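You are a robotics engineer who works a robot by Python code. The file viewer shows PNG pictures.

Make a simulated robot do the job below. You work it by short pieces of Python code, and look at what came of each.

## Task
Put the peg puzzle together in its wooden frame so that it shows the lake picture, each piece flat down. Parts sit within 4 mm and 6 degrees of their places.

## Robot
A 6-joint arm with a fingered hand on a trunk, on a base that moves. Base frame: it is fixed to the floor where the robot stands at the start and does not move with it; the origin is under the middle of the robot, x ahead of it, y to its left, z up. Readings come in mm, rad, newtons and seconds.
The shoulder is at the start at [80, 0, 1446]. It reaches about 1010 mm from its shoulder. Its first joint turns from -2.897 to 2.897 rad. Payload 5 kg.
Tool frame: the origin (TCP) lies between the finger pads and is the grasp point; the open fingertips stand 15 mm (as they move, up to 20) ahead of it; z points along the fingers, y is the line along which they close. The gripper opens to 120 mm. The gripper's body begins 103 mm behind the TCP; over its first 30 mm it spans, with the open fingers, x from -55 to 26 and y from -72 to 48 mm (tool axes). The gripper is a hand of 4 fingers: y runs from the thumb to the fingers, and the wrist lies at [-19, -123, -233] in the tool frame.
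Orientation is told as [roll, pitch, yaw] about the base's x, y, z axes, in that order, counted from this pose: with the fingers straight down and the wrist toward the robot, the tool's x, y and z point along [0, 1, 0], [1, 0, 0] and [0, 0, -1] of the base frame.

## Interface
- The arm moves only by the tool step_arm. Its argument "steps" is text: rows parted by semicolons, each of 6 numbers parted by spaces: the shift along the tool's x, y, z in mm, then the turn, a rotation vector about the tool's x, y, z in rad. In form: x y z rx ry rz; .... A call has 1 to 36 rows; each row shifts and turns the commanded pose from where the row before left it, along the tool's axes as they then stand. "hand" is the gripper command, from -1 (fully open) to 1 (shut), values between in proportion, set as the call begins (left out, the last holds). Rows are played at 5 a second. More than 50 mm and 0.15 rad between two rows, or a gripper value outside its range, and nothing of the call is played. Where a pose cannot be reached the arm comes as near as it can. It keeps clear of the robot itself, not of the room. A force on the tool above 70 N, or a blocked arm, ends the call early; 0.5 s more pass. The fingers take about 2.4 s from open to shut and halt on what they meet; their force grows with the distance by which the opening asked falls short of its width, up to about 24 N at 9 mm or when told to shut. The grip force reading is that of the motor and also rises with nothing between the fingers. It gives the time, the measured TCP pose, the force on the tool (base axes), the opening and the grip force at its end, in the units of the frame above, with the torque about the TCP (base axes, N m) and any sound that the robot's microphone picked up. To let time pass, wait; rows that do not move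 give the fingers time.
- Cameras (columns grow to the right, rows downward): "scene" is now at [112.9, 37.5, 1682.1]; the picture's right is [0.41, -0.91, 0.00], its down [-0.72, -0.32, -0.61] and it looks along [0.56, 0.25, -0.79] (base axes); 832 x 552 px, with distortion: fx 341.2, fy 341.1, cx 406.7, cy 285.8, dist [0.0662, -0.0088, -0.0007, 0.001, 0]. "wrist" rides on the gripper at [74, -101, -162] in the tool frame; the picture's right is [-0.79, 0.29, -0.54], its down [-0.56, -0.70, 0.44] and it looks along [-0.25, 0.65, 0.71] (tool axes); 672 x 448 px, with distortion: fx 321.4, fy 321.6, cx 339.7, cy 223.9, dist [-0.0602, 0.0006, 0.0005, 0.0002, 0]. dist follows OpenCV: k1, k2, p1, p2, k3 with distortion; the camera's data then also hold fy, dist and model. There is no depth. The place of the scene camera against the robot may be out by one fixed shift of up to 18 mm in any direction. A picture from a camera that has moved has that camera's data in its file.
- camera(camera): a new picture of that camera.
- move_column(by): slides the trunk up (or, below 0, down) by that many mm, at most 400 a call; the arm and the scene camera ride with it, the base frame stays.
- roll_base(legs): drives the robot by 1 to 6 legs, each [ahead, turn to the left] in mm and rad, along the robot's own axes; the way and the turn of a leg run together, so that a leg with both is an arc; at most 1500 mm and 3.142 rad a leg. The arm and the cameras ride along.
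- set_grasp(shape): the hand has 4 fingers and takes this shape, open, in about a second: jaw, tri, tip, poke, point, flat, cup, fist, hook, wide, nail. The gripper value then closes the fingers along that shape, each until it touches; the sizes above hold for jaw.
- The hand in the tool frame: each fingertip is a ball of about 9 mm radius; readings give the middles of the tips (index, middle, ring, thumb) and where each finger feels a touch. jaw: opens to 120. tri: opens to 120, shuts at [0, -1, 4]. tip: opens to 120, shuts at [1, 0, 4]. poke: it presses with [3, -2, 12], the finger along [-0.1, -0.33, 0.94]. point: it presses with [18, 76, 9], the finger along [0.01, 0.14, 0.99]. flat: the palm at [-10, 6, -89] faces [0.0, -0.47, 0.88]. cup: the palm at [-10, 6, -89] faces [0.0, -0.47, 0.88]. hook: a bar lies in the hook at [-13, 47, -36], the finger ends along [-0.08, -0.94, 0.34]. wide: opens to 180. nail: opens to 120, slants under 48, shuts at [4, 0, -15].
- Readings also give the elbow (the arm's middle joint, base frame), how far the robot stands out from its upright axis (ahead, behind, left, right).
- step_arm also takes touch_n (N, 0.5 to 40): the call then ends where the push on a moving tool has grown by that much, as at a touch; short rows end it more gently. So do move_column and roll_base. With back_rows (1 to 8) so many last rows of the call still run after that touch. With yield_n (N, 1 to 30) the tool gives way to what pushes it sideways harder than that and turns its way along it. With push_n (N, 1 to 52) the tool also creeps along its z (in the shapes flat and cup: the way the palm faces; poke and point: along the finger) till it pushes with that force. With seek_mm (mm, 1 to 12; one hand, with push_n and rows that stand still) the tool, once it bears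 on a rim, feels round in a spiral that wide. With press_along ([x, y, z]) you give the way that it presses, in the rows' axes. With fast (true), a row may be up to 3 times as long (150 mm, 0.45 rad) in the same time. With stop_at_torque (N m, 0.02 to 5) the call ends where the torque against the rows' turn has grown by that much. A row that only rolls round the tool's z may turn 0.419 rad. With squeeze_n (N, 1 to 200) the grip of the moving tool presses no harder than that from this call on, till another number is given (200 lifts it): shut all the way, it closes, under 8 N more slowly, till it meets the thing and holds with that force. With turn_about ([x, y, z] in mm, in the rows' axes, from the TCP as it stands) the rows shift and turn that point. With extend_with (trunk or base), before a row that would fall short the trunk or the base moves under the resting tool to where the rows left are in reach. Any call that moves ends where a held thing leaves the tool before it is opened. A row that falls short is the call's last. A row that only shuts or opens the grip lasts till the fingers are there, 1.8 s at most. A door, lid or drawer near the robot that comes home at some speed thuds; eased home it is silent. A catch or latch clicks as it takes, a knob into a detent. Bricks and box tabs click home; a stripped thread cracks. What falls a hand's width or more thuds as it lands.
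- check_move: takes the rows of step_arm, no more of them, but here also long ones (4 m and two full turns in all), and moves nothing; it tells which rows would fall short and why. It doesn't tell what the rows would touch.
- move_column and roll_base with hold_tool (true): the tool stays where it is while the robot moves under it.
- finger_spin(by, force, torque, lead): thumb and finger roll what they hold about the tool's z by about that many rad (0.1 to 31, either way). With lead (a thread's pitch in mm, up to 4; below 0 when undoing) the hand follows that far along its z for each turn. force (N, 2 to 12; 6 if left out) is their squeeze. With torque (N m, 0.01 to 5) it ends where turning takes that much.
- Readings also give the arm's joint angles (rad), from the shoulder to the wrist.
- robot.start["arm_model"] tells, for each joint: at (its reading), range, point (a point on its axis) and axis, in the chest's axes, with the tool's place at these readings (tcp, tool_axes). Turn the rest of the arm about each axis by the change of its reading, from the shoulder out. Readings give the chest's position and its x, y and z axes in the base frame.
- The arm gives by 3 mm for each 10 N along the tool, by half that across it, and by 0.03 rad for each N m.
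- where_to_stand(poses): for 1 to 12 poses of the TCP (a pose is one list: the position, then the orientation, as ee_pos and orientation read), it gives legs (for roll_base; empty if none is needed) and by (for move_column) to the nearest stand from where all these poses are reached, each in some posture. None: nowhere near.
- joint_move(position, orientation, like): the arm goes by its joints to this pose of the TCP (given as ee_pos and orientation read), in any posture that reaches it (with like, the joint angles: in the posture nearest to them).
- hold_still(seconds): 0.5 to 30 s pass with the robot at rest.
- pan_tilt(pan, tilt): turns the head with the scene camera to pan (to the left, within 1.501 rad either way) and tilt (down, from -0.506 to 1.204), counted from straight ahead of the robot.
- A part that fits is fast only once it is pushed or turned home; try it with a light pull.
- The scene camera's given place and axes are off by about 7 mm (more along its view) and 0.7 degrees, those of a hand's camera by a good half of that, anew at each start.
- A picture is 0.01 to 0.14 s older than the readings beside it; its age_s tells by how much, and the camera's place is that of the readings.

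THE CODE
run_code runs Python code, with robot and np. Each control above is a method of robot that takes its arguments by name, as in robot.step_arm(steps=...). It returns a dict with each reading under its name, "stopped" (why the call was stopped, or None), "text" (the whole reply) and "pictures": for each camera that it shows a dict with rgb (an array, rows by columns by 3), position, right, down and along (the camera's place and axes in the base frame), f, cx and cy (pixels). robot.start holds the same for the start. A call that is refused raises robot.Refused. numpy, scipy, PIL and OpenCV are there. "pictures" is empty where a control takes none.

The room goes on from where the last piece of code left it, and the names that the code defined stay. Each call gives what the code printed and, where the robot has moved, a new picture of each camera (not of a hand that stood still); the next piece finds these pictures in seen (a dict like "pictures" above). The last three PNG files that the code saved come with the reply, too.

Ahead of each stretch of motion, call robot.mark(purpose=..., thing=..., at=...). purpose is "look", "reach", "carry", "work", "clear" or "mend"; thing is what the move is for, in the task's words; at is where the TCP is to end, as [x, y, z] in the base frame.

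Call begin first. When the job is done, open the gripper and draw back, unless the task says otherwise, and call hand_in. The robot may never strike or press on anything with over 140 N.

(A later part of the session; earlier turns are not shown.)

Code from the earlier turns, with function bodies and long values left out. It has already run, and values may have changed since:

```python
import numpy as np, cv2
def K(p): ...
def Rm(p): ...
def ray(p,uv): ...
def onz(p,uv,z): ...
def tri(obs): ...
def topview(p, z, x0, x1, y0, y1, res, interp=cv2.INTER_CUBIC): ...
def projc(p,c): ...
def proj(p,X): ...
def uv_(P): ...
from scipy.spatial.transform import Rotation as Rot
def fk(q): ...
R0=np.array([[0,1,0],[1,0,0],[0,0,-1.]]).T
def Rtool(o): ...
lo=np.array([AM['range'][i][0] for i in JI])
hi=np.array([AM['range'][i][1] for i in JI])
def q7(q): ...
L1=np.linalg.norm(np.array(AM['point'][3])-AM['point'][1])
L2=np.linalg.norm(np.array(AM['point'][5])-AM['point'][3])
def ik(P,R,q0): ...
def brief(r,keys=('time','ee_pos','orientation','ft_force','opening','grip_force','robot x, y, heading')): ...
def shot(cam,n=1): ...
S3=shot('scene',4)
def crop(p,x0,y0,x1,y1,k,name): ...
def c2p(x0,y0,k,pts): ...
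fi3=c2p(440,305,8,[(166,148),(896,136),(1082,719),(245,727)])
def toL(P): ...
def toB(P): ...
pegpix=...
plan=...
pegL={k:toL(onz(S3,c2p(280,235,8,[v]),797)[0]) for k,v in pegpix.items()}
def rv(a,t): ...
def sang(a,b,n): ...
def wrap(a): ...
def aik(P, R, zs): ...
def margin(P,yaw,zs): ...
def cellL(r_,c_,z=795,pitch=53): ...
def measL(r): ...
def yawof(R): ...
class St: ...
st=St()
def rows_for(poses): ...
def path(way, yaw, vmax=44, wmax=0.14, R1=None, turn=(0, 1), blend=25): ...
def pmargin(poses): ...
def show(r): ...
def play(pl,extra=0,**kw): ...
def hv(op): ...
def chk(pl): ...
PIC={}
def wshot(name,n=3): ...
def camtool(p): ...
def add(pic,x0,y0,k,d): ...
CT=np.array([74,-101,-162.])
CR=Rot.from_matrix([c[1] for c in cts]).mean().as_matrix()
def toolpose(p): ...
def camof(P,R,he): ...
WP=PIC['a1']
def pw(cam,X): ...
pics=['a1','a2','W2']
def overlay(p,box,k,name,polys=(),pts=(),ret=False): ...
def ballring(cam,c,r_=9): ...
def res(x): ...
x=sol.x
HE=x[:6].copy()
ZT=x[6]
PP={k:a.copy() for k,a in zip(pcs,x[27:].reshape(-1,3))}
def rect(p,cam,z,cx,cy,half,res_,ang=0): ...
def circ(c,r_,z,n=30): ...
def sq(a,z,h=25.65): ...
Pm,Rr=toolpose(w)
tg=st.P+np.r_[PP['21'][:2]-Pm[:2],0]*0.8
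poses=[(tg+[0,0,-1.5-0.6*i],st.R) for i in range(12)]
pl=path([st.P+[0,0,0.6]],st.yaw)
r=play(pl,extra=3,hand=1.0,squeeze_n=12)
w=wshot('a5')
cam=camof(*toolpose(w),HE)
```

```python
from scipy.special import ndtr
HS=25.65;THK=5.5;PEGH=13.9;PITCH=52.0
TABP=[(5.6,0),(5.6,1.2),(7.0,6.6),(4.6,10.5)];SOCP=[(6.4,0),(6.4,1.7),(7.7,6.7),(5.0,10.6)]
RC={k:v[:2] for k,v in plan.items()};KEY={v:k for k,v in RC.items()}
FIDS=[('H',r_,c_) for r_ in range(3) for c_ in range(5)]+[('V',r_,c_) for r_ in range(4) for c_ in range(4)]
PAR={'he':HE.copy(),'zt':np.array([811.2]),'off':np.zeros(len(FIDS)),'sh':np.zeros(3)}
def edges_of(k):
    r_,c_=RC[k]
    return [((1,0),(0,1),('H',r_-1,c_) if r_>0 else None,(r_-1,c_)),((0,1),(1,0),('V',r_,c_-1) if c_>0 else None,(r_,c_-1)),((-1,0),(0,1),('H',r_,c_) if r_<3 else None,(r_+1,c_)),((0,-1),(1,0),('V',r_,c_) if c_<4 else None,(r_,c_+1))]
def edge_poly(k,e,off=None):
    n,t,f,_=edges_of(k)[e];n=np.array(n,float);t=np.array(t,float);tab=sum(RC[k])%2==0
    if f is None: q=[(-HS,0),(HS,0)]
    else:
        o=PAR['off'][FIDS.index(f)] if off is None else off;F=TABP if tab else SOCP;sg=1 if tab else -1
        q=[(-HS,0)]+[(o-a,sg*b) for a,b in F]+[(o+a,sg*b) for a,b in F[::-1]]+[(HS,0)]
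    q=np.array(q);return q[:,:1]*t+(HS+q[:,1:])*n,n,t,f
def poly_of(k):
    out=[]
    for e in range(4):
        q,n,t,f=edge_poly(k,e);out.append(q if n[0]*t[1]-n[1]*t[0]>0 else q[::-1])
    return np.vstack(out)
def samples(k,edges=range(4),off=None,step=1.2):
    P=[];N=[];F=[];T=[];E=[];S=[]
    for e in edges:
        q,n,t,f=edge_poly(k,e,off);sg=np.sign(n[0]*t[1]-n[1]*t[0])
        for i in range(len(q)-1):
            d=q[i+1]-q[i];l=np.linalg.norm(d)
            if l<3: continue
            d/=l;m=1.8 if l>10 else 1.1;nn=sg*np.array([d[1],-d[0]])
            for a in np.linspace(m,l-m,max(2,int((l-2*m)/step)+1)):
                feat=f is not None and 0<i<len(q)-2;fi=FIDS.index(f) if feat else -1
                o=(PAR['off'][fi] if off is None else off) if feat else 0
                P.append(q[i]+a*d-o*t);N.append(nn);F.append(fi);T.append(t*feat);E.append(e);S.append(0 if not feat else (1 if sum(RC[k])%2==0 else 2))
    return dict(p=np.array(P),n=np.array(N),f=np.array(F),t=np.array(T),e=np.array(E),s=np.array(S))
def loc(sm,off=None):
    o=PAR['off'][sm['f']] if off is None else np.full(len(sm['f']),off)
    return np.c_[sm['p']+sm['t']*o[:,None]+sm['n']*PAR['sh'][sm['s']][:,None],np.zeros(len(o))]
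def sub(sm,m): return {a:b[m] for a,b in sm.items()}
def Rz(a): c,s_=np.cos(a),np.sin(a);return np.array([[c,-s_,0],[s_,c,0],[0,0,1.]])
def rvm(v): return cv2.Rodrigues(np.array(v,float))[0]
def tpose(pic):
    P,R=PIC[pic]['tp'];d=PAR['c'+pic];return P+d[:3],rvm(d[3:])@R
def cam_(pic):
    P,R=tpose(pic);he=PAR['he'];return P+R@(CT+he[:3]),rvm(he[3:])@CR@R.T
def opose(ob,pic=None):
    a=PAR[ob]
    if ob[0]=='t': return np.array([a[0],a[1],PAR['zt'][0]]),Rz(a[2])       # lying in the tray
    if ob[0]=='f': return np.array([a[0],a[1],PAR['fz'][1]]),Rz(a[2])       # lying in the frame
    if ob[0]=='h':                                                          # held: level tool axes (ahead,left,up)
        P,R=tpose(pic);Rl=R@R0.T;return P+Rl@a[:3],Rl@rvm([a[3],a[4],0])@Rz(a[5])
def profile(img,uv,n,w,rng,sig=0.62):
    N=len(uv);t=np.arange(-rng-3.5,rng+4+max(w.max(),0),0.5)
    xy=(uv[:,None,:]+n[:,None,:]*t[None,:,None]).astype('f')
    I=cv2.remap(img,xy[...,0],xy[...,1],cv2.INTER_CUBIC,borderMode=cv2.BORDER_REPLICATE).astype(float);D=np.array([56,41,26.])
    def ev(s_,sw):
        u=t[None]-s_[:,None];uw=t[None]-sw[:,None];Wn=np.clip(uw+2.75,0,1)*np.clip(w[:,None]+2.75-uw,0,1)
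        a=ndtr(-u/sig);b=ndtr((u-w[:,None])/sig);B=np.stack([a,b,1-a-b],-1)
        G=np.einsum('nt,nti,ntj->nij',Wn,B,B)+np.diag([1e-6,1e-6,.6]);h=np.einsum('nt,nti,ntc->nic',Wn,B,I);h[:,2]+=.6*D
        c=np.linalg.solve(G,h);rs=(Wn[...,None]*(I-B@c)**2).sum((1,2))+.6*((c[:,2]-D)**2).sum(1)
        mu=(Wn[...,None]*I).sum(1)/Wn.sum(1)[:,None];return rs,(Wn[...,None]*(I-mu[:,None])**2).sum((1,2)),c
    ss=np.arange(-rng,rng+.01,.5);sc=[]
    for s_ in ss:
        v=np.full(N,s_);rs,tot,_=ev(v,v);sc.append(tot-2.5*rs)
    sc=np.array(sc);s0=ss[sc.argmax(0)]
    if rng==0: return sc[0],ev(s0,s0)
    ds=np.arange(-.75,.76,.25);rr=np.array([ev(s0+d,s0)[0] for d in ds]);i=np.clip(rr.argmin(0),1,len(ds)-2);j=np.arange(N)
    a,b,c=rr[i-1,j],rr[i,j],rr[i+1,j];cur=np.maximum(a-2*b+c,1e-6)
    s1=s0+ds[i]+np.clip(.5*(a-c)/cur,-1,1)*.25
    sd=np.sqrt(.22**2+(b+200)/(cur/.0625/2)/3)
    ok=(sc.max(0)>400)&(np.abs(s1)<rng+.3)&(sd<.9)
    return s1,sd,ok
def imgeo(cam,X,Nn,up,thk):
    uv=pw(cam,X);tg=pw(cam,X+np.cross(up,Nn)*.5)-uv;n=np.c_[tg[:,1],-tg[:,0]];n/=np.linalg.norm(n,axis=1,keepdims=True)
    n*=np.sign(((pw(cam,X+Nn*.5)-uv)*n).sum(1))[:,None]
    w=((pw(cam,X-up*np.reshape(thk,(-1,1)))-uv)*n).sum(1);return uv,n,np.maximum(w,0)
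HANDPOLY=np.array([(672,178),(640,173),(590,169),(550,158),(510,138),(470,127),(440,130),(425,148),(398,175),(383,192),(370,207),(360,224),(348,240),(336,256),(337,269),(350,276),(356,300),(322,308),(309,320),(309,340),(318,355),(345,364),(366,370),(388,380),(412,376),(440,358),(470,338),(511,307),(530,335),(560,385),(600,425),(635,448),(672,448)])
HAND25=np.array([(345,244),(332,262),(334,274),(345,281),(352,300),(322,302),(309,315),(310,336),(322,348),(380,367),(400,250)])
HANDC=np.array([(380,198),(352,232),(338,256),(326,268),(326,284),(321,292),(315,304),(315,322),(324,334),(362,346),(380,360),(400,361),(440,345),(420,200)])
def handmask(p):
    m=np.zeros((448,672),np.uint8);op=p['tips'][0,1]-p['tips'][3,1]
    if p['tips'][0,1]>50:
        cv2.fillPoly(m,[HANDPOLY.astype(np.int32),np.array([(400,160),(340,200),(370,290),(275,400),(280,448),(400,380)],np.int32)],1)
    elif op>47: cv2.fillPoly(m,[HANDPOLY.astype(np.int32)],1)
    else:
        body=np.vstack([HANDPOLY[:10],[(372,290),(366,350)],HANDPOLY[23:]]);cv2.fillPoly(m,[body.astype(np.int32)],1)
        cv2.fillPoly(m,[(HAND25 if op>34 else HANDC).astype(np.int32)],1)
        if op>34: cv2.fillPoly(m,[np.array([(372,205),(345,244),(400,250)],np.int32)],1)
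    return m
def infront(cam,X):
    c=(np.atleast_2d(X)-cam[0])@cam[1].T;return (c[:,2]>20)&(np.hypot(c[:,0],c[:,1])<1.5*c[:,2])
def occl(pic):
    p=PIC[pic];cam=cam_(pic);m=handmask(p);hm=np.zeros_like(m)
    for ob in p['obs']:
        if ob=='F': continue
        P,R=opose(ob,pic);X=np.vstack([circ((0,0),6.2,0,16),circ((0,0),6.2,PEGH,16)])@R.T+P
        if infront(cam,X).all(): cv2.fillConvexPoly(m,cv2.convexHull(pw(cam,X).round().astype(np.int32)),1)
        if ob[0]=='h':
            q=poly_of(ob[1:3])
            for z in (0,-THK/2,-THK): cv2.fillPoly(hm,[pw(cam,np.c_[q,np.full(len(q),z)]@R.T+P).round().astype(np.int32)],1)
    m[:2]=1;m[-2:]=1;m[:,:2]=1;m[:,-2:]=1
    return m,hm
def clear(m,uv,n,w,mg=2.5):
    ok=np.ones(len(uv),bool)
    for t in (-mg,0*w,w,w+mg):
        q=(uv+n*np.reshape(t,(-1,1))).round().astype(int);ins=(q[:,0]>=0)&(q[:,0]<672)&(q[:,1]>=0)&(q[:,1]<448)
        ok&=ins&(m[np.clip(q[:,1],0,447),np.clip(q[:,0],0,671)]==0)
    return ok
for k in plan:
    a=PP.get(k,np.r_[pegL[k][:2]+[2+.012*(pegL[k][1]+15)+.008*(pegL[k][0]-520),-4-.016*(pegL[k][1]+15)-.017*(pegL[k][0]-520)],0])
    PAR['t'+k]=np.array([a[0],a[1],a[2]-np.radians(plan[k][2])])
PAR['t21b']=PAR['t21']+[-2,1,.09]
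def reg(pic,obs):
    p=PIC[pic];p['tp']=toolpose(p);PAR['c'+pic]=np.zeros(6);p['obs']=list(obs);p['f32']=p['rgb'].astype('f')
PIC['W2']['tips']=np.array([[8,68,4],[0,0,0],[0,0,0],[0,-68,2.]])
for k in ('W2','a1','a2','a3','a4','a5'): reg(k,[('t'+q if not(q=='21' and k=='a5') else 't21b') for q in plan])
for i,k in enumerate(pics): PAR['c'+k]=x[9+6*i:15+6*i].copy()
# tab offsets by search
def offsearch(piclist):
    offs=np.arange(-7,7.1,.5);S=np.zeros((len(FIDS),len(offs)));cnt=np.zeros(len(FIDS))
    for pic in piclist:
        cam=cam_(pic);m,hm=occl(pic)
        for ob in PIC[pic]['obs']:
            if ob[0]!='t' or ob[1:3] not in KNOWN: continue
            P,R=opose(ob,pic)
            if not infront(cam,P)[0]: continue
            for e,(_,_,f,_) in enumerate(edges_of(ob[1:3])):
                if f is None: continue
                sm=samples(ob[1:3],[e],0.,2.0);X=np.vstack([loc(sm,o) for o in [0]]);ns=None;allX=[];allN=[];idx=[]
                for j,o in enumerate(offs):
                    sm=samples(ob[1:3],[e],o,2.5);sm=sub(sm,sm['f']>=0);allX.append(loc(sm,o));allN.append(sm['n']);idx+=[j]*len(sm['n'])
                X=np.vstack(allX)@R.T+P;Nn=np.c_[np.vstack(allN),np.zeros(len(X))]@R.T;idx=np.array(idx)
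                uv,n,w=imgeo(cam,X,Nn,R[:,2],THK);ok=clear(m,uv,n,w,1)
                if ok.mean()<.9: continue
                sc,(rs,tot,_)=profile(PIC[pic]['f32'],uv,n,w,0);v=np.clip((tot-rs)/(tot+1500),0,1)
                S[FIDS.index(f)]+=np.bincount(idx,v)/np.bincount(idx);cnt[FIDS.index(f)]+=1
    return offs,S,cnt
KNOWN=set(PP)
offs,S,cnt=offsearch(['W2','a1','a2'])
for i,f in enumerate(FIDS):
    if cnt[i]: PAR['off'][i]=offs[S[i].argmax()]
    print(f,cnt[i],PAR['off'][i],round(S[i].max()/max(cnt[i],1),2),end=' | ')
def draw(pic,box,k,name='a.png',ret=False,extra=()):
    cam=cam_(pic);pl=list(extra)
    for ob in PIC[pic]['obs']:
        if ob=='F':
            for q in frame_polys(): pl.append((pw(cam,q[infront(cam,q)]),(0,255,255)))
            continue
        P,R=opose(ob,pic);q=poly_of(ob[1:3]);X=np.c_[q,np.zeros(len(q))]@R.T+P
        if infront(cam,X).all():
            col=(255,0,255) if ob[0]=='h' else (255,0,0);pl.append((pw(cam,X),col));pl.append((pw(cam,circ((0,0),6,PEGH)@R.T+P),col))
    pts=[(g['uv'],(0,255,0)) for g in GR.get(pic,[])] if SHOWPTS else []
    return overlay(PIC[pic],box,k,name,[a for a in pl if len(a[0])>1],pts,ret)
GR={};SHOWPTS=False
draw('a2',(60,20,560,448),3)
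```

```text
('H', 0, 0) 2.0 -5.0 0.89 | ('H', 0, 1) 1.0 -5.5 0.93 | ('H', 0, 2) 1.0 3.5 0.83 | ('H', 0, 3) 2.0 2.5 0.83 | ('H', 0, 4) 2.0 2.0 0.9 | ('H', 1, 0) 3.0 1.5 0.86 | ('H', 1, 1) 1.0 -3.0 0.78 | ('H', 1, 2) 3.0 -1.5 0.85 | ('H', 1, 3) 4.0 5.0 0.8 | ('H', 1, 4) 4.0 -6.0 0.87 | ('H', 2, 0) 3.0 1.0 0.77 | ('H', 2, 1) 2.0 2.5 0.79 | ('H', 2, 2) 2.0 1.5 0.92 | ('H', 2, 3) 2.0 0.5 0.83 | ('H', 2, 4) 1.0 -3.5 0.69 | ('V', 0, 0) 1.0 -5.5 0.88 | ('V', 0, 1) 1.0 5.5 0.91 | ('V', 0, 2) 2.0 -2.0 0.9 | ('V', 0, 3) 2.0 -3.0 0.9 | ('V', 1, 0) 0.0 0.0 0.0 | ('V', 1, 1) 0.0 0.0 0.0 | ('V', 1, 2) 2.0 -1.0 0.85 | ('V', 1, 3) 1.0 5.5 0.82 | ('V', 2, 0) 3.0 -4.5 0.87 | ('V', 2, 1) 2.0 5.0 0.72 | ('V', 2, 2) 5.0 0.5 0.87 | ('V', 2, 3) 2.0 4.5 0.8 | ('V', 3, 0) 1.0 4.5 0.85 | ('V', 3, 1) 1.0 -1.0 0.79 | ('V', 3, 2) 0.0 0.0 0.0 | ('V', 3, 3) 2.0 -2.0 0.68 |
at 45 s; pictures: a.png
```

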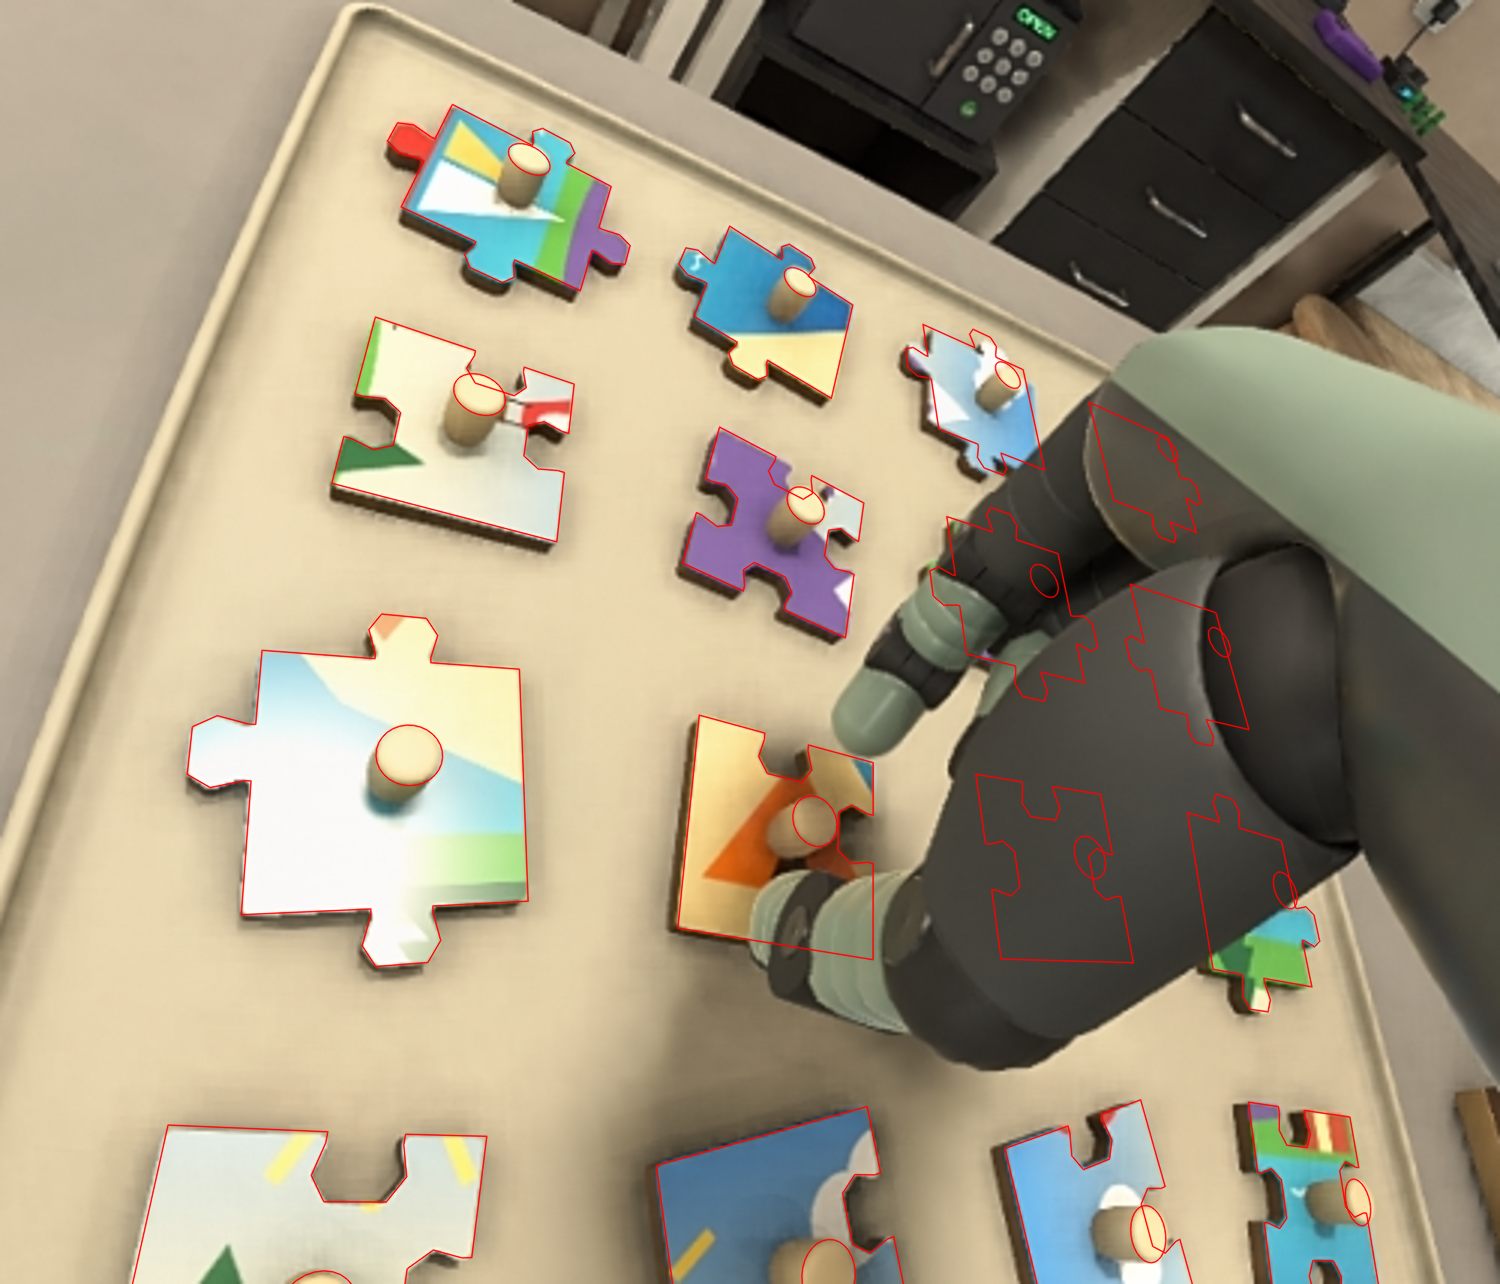

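```python
PRI={'he':(np.array([-1,0,2.5,0.006,0.005,0]),np.array([2,2,.7,.005,.005,.005])),'zt':(np.array([811.4]),np.array([1.])),'sh':(np.zeros(3),np.full(3,.5)),'off':(np.zeros(len(FIDS)),np.full(len(FIDS),30.))}
def frame_local(sm):
    fs=PAR['fs'];h=np.where(sm['ax']==0,fs[0],fs[1])+sm['o']*fs[2];P=np.zeros((len(h),3));j=np.arange(len(h))
    P[j,sm['ax']]=sm['sg']*h;P[j,1-sm['ax']]=sm['a'];return P
def frame_samples():
    fs=PAR['fs'];o=[]
    for out in (0,1):
        for ax in (0,1):
            for sg in (1,-1):
                l=fs[1-ax]+out*fs[2]-4
                for a in np.arange(-l,l,3.): o.append((out,ax,sg,a))
    o=np.array(o);sm=dict(o=o[:,0].astype(int),ax=o[:,1].astype(int),sg=o[:,2],a=o[:,3]);n=np.zeros((len(o),2));n[np.arange(len(o)),sm['ax']]=sm['sg']*(2*sm['o']-1);sm['n']=n;return sm
def fpose(): a=PAR['F'];return np.array([a[0],a[1],PAR['fz'][0]]),Rz(a[2])
def frame_polys():
    P,R=fpose();fs=PAR['fs'];out=[]
    for o in (0,1):
        c=np.array([(1,1),(1,-1),(-1,-1),(-1,1),(1,1)])*(fs[:2]+o*fs[2])
        for i in range(4):
            q=np.linspace(c[i],c[i+1],30);out.append(np.c_[q,np.zeros(30)]@R.T+P)
    return out
def gX(g):
    if g['ob']=='F': P,R=fpose();return frame_local(g['sm'])@R.T+P,R
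    P,R=opose(g['ob'],g['pic']);return loc(g['sm'])@R.T+P,R
def cellxy(r_,c_):
    P,R=fpose();return (P+R@np.array([(1.5-r_)*PITCH,(2-c_)*PITCH,0]))[:2]
def detect(pic,rng=2,only=None):
    p=PIC[pic];cam=cam_(pic);m,hm=occl(pic);G=[g for g in GR.get(pic,[]) if only is not None and g['ob'] not in only]
    placed={RC[o[1:3]] for o in p['obs'] if o[0]=='f'}
    for ob in p['obs']:
        if only is not None and ob not in only: continue
        if ob=='F':
            sm=frame_samples();q=frame_local(sm);rr=np.clip(np.round(1.5-q[:,0]/PITCH),0,3).astype(int);keep=np.ones(len(q),bool)
            for (r_,c_) in placed: keep&=~((sm['o']==0)&(np.abs(q[:,0]-(1.5-r_)*PITCH)<PITCH/2+5)&(np.abs(q[:,1]-(2-c_)*PITCH)<PITCH/2+5))
            sm=sub(sm,keep);thk=np.full(keep.sum(),RIM)
        else:
            k=ob[1:3]
            if ob[0]=='t' and k not in KNOWN: continue
            ed=[e for e,(_,_,f,nb) in enumerate(edges_of(k)) if ob[0]!='f' or (f is not None and nb not in placed)]
            if not ed: continue
            sm=samples(k,ed,step=1.2 if ob[0]!='t' else 2);thk=np.full(len(sm['f']),THK)
        g=dict(pic=pic,ob=ob,sm=sm);X,R=gX(g);ok=infront(cam,X)
        if ok.sum()<5: continue
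        sm=sub(sm,ok);X=X[ok];thk=thk[ok]
        uv,n,w=imgeo(cam,X,np.c_[sm['n'],np.zeros(len(X))]@R.T,R[:,2],thk)
        ok=clear(m if ob[0]=='h' else m|hm,uv,n,w,2.5)
        if ok.sum()<5: continue
        sm=sub(sm,ok);uv,n,w=uv[ok],n[ok],w[ok]
        s1,sd,ok=profile(p['f32'],uv,n,w,rng)
        if ok.sum()<5: continue
        G.append(dict(pic=pic,ob=ob,sm=sub(sm,ok),uv=(uv+n*s1[:,None])[ok],n=n[ok],sd=sd[ok],w=w[ok]))
    GR[pic]=G
def gres(g): return ((pw(cam_(g['pic']),gX(g)[0])-g['uv'])*g['n']).sum(1)
def prior(nm):
    if nm in PRI: return PRI[nm]
    if nm[0]=='c': return np.zeros(6),np.array([.55,.55,.55,.0013,.0013,.0013])*PIC[nm[1:]].get('loose',1)
    return None
INFL=2.5
def solve(piclist,free,it=4,cov=False):
    G=[g for p in piclist for g in GR.get(p,[])];idx={};n=0
    for nm in free: idx[nm]=n;n+=len(PAR[nm])
    for _ in range(it):
        A=np.zeros((n,n));b=np.zeros(n)
        for g in G:
            dep=['c'+g['pic'],'he',g['ob']]+({'t':['zt','off','sh'],'f':['fz','off','sh'],'h':['off','sh'],'F':['fs','fz']}[g['ob'][0]])
            dep=[d for d in dep if d in idx]
            if not dep: continue
            r0=gres(g);J=[];cols=[]
            for d in dep:
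                for i in (range(len(PAR[d])) if d!='off' else [i for i in np.unique(g['sm']['f']) if i>=0]):
                    PAR[d][i]+=1e-5;J.append((gres(g)-r0)/1e-5);PAR[d][i]-=1e-5;cols.append(idx[d]+i)
            J=np.array(J).T;wt=1/(g['sd']*INFL)**2/(1+(r0/(2*g['sd']))**2)
            A[np.ix_(cols,cols)]+=J.T@(J*wt[:,None]);b[cols]-=J.T@(r0*wt)
        for nm in free:
            j=np.arange(len(PAR[nm]))+idx[nm];pr=prior(nm)
            if pr is None: A[j,j]+=np.array([.01,.01,30])[:len(j)]
            else: A[j,j]+=1/pr[1]**2;b[j]+=(pr[0]-PAR[nm])/pr[1]**2
        dx=np.linalg.solve(A,b)
        for nm in free: PAR[nm]=PAR[nm]+dx[idx[nm]:idx[nm]+len(PAR[nm])]
    Cv=np.linalg.inv(A);sg=np.sqrt(np.diag(Cv));return {nm:sg[idx[nm]:idx[nm]+len(PAR[nm])] for nm in free}
def stats(pic): return ' '.join(f"{g['ob']}:{len(g['sd'])}/{np.median(np.abs(gres(g))):.2f}" for g in GR[pic])
import time;t0=time.time()
PAR['t02'][2]+=np.radians(-8);KNOWN.add('02')
PL=['W2','a1','a2','a3','a4','a5']
for rng in (4,2,1.5):
    for p_ in PL: detect(p_,rng)
    obs_=sorted({g['ob'] for p_ in PL for g in GR[p_]})
    sg=solve(PL,['c'+p_ for p_ in PL]+obs_+(['he','zt','off','sh'] if rng<4 else []))
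print(time.time()-t0)
print('he',PAR['he'][:3],np.degrees(PAR['he'][3:]),sg['he'][:3],np.degrees(sg['he'][3:]));print(PAR['zt'],PAR['sh'],sg['sh'])
for p_ in PL: print(p_,tpose(p_)[0],PAR['c'+p_][:3],np.degrees(PAR['c'+p_][3:]),sg['c'+p_][:3],stats(p_))
print(PAR['t21'],PAR['t21b'],sg['t21b'])
SHOWPTS=True;draw('a5',(90,130,400,370),5)
```

```text
12.999127626419067
he [-0.875 -0.461  2.425] [ 0.379  0.161 -0.02 ] [0.481 0.535 0.585] [0.108 0.088 0.136]
[811.25] [-0.004 -0.109  0.252] [0.03  0.033 0.022]
W2 [ 428.506  149.852 1097.224] [ 0.002 -0.069 -0.282] [-0.008  0.021  0.026] [0.531 0.528 0.437] t31:70/0.10 t32:85/0.09 t33:90/0.10 t41:103/0.10 t42:114/0.11 t43:113/0.11
a1 [600.705 259.848 918.964] [ 0.201 -0.174 -0.402] [ 0.017 -0.002  0.08 ] [0.335 0.433 0.293] t00:101/0.12 t01:7/0.26 t10:96/0.09 t20:78/0.08 t23:82/0.11 t30:90/0.08 t31:26/0.05 t32:83/0.09 t33:80/0.10 t40:88/0.08 t41:41/0.06
a2 [707.12  164.616 850.22 ] [ 0.301 -0.354 -0.607] [ 0.058  0.085 -0.034] [0.246 0.254 0.241] t00:109/0.10 t01:104/0.09 t02:84/0.14 t10:103/0.11 t11:97/0.10 t20:110/0.13 t21:59/0.08 t23:39/0.13 t30:51/0.10 t31:53/0.09 t32:57/0.09 t33:78/0.12
a3 [711.491 155.492 830.45 ] [-0.103  0.486  0.981] [ 0.013 -0.03  -0.006] [0.25  0.258 0.241] t00:102/0.09 t01:104/0.11 t02:87/0.11 t10:103/0.12 t11:98/0.10 t20:111/0.15 t21:50/0.07 t23:44/0.14 t30:42/0.10 t31:43/0.08 t32:49/0.06 t33:62/0.11
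a4 [711.722 157.387 826.409] [-0.467  0.949 -0.672] [-0.04   0.004 -0.049] [0.249 0.258 0.242] t00:98/0.09 t01:104/0.10 t02:81/0.11 t10:103/0.12 t11:97/0.08 t20:110/0.15 t21:44/0.10 t23:45/0.10 t30:41/0.09 t31:41/0.07 t32:49/0.09 t33:61/0.10
a5 [711.752 157.441 827.387] [ 0.066 -0.838  1.027] [-0.034 -0.035 -0.021] [0.249 0.258 0.242] t00:100/0.11 t01:102/0.12 t02:81/0.13 t10:102/0.11 t11:97/0.07 t20:110/0.19 t21b:47/0.08 t23:45/0.11 t30:41/0.12 t31:42/0.07 t32:50/0.10 t33:63/0.13
[711.239 156.737  -0.109] [709.625 156.713  -0.017] [0.536 0.676 0.006]
at 45 s; pictures: a.png
```

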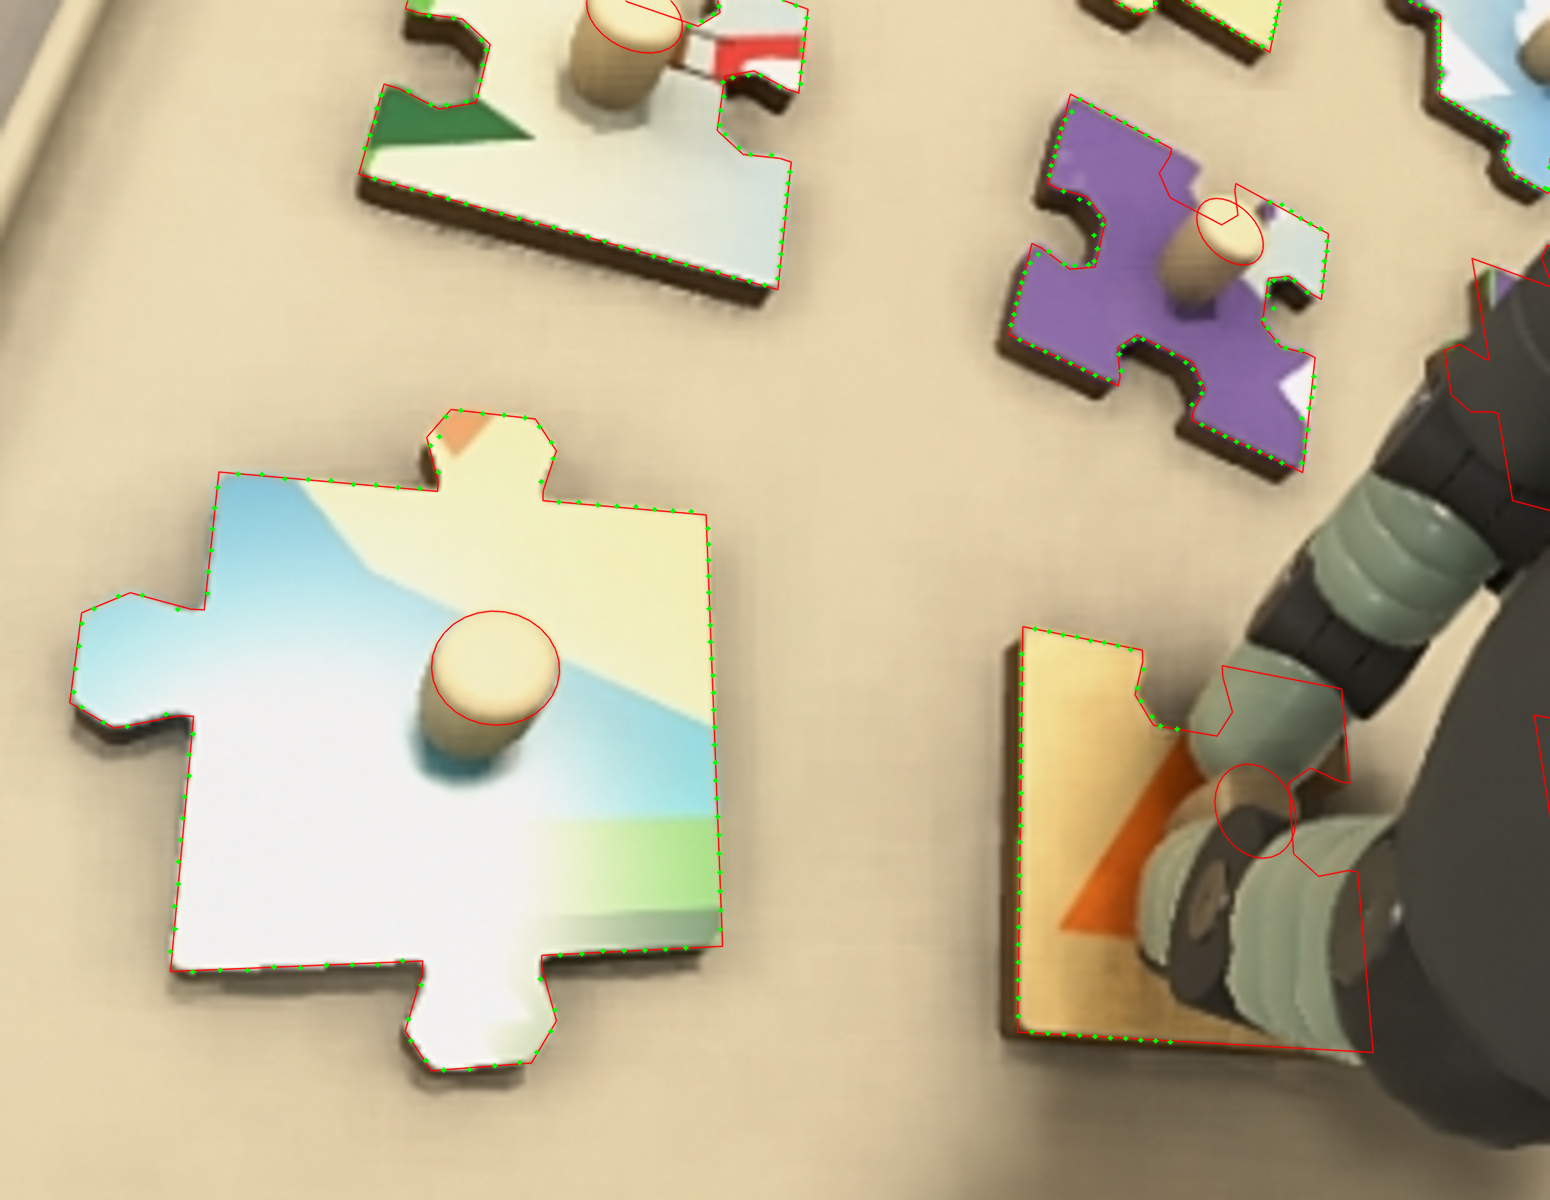

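```python
RIM=5.5
def wray(cam,uv):
    n=cv2.undistortPointsIter(np.array(uv,float).reshape(-1,1,2),K(WP),np.array(WP['dist'],float),None,None,(3,50,1e-9)).reshape(-1,2)
    return np.c_[n,np.ones(len(n))]@cam[1]
def wonz(cam,uv,z): d=wray(cam,uv);return cam[0]+d*((z-cam[0][2])/d[:,2])[:,None]
cam=cam_('W2');ci=c2p(0,0,6,[(221,59),(1043,236),(1168,899),(163,845)]);co=c2p(0,0,6,[(1112,203),(1276,976),(14,939)])
for z in (808,812,816,820):
    P=wonz(cam,ci,z);print(z,np.linalg.norm(P-np.roll(P,1,0),axis=1),P.mean(0),wonz(cam,co,z)[:,:2].ravel())
# scene camera: compare with the tray pegs now known
for k in sorted(KNOWN): print(k,(PAR['t'+k][:2]-toL(onz(S3,c2p(280,235,8,[pegpix[k]]),825)[0])[:2]).round(1),end=' ')
from scipy.optimize import least_squares
def sres(x):
    q=dict(S3);q['position']=S3['position']+x[:3];Rn=rvm(x[3:6])@Rm(S3);q['right'],q['down'],q['along']=Rn
    return q
def f(x): return np.r_[np.ravel([proj(sres(x),toB([*PAR['t'+k][:2],825]))[0]-c2p(280,235,8,[pegpix[k]])[0] for k in sorted(KNOWN)])/.3,x[:3]/15,x[3:]/.012]
so=least_squares(f,np.zeros(6));print('\n',so.x,np.std(so.fun[:-6])*.3);SC3=sres(so.x);SCX=so.x
for z in (808,812,816,820):
    P=toL(onz(SC3,fi3,z));print(z,np.linalg.norm(P-np.roll(P,1,0),axis=1),P.mean(0))
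```

```text
808 [265.64  213.132 264.891 213.095] [ 509.787 -302.503  808.   ] [ 377.895 -460.334  378.804 -145.742  641.388 -144.457]
812 [263.272 211.232 262.53  211.195] [ 510.155 -298.248  812.   ] [ 379.439 -454.672  380.34  -142.884  640.583 -141.611]
816 [260.904 209.332 260.169 209.296] [ 510.524 -293.993  816.   ] [ 380.983 -449.011  381.877 -140.026  639.778 -138.765]
820 [258.537 207.433 257.808 207.396] [ 510.892 -289.738  820.   ] [ 382.528 -443.349  383.413 -137.169  638.974 -135.919]
00 [32.1 -6.6] 01 [29.9 -9.1] 02 [26.9 -9.7] 10 [27.2 -4. ] 11 [25.  -5.9] 20 [23.8 -2.9] 21 [22.2 -4.1] 23 [18.3 -7.7] 30 [22.8 -1. ] 31 [20.8 -2.6] 32 [19.4 -4.8] 33 [17.2 -5.5] 40 [20.7 -0.4] 41 [18.8 -1. ] 42 [17.4 -1.9] 43 [15.3 -3.8] 
 [ 5.016 -4.689  7.2   -0.015 -0.013 -0.017] 0.18317482316167802
808 [213.23  266.784 213.511 264.997] [ 517.009 -296.536  808.   ]
812 [212.259 265.568 212.538 263.789] [ 515.181 -295.156  812.   ]
816 [211.288 264.353 211.566 262.582] [ 513.352 -293.777  816.   ]
820 [210.316 263.138 210.593 261.375] [ 511.524 -292.397  820.   ]
at 45 s; pictures: none, as the robot has not moved
```

```python
PAR['F']=np.array([510.6,-294,np.radians(.4)]);PAR['fs']=np.array([104.7,130.7,25.2]);PAR['fz']=np.array([815.5,815.5])
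PRI['fz']=(PAR['fz'].copy(),np.array([3.,3]));PRI['fs']=(PAR['fs'].copy(),np.array([2.,2,2]))
PIC['W2']['obs'].append('F')
for rng in (3,1.5):
    detect('W2',rng,['F']);solve(['W2'],['F','fs'])
print(PAR['F'],PAR['fs'],stats('W2'))
def sethold(k,pic,ob):
    P,R=tpose(pic);Rl=R@R0.T;Po,Ro=opose(ob);e=Rot.from_matrix(Rl.T@Ro).as_euler('XYZ')
    PAR['h'+k]=np.r_[Rl.T@(Po-P),e];PRI['h'+k]=(PAR['h'+k].copy(),np.array([1,1,.25,.02,.02,.05]));return PAR['h'+k]
print(sethold('21','a5','t21b'))
def toolfor(k,xy,th_,z):
    a=PAR['h'+k];yaw=th_-a[5];return np.r_[np.array(xy)-(Rz(yaw)@a[:3])[:2],z],yaw
def pmargin(poses):
    m=9
    for P,R in poses:
        o=aik(P,R,st.zs)
        if o is None: return -1
        q,e,d=o;m=min(m,(q-lo).min(),(hi-q).min(),(L1+L2-d)/100,(e[2]-890)/200 if e[0]>240 else 9)
    return m
Pt,yw=toolfor('21',cellxy(3,0),PAR['F'][2],845)
pl=path([(*st.P[:2],885),(*Pt[:2],885),Pt],yw,turn=(.1,.9),blend=22);chk(pl);print(Pt,np.degrees(yw),aik(Pt,Rtool([0,0,yw]),st.zs))
robot.mark(purpose="carry",thing="tent piece",at=toB([*Pt[:2],831]).tolist())
r=play(pl)
INTRAY=set(plan)-{'21'};PLACED=[]
def world(held=None): return ['t'+k for k in sorted(INTRAY)]+['F']+['f'+k for k in PLACED]+(['h'+held] if held else [])
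wshot('b1');reg('b1',world('21'));SHOWPTS=False;draw('b1',(130,60,560,448),3)
```

```text
[ 510.267 -294.954   -0.001] [104.139 130.336  25.183] t31:70/0.10 t32:85/0.09 t33:90/0.10 t41:103/0.10 t42:114/0.11 t43:113/0.11 F:642/0.22
[ -1.624  -1.565 -16.137  -0.001  -0.      0.416]
rows 14 margin 0.22 | every row is in reach
fingertips at the last pose, as now bent (base frame): [[892.0, 714.0, 841.0], [907.0, 726.0, 913.0], [912.0, 747.0, 922.0], [916.0, 714.0, 843.0]]
[ 434.502 -190.092  845.   ] -23.884336555568233 (array([ 0.594, -0.167,  2.272,  0.106, -1.467, -0.153]), array([ 55.537,  16.505, 938.1  ]), np.float64(389.49850800977777))
t=48.0 stop=None L=[ 433.8 -191.5  845.2] rpy=[  0.11   0.17 -23.85] d=[-0.7 -1.4  0.2] dyaw=0.04 F=[ 0.2  0.3 -1. ] open=8.5 grip=12.3 zs=1347.3
   > touch: [[1.8, 4.3, 6.0], -, -, [-0.2, -7.5, 2.9]]
   > joints allow a turn about the tool's z of: [1.396, -1.222]
at 48 s; pictures: scene, wrist, a.png
```

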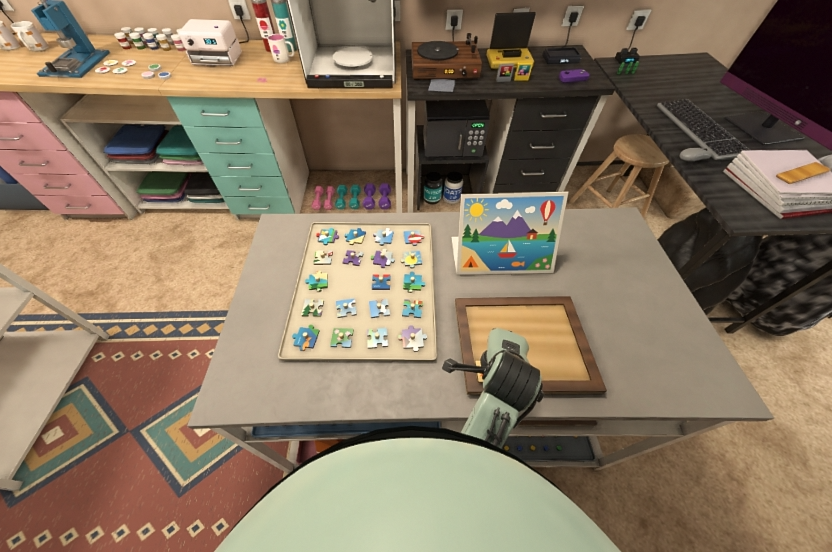

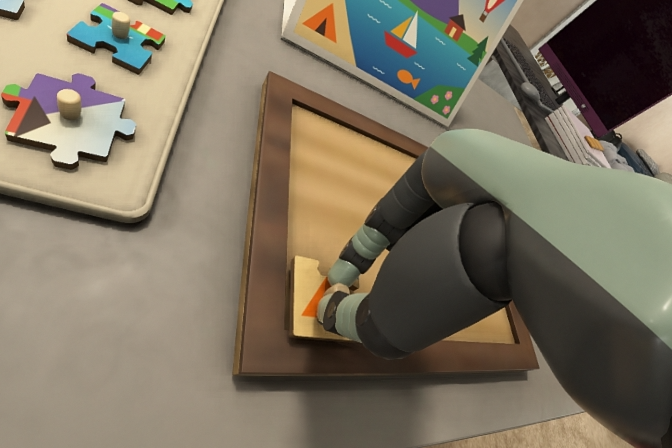

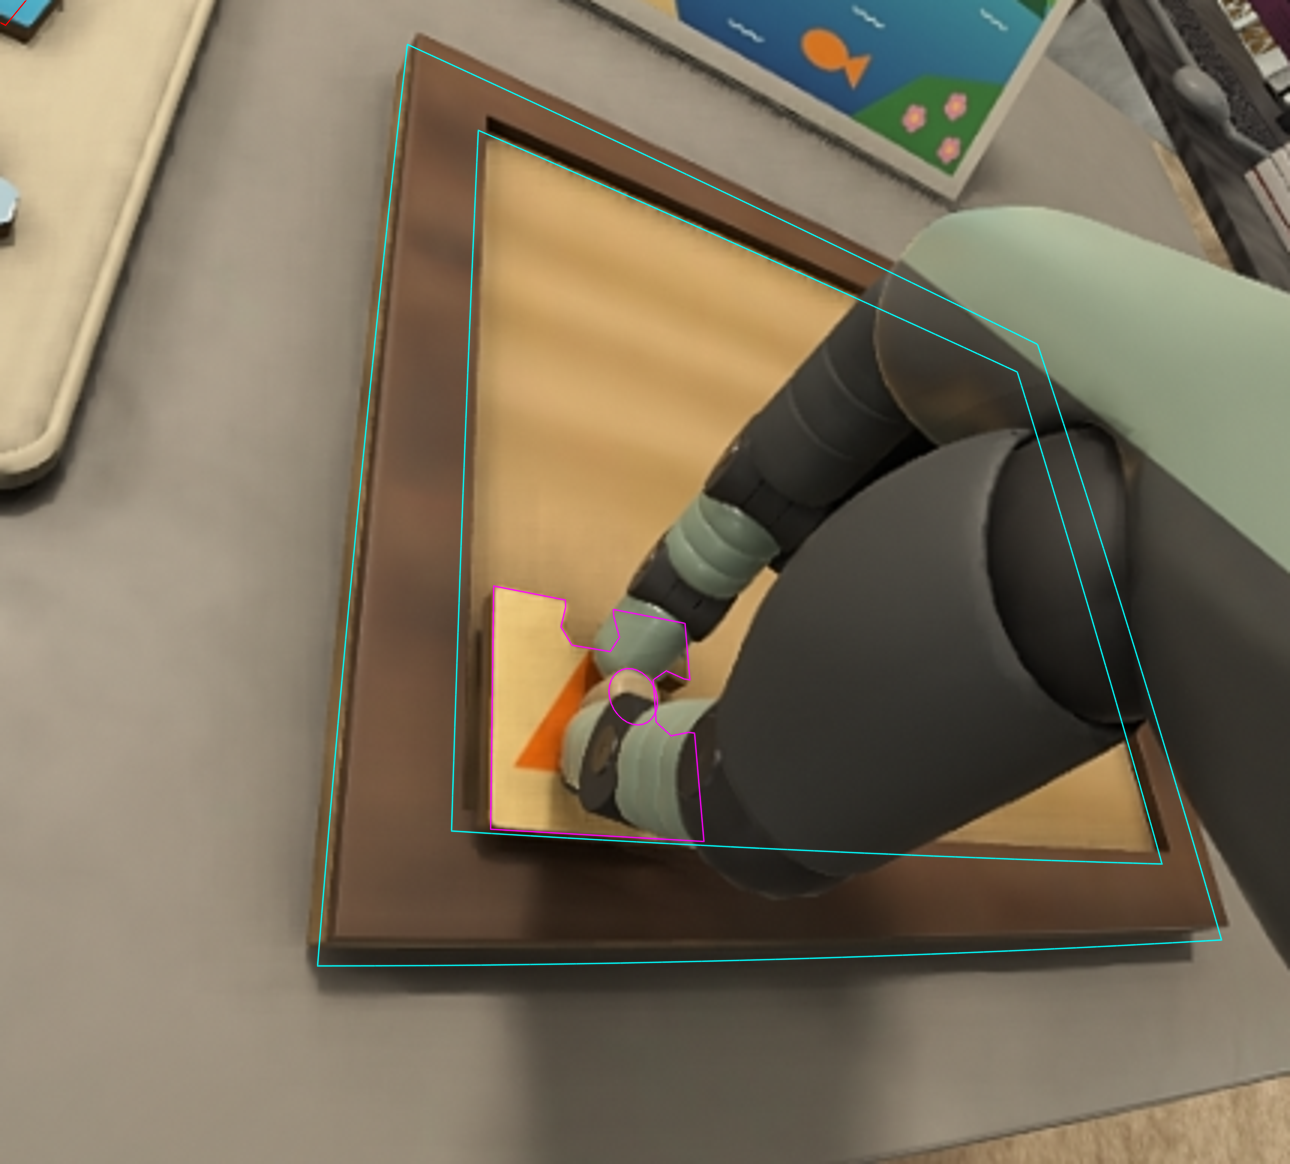

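```python
detect('b1',4,['t43','t33','t23','h21']);solve(['b1'],['cb1']);detect('b1',2,['t43','t33','t23','h21']);solve(['b1'],['cb1']);print(PAR['cb1'],stats('b1'))
cam=cam_('b1');ci=c2p(130,60,3,[(487,117),(464,808),(1168,851),(418,35),(337,934),(1226,920)])
for z in (812,815,818): print(z,wonz(cam,ci,z)[:,:2].ravel())
crop(PIC['b1'],220,230,380,400,8,'a.png');crop(PIC['b1'],230,55,400,170,8,'b.png');crop(PIC['b1'],440,290,560,390,8,'c.png')
```

```text
[-1.209  1.183 -0.425 -0.     0.     0.002] t23:7/1.23 t33:52/0.33 t43:49/0.26 h21:79/0.17
812 [ 625.125 -167.379  410.365 -167.449  410.335 -436.265  649.703 -142.081  385.409 -142.398  386.756 -462.685]
815 [ 621.124 -166.067  409.704 -166.137  409.674 -430.773  645.32  -141.163  385.135 -141.475  386.462 -456.782]
818 [ 617.123 -164.756  409.042 -164.825  409.013 -425.28   640.936 -140.245  384.862 -140.552  386.167 -450.879]
at 48 s; pictures: a.png, b.png, c.png
```

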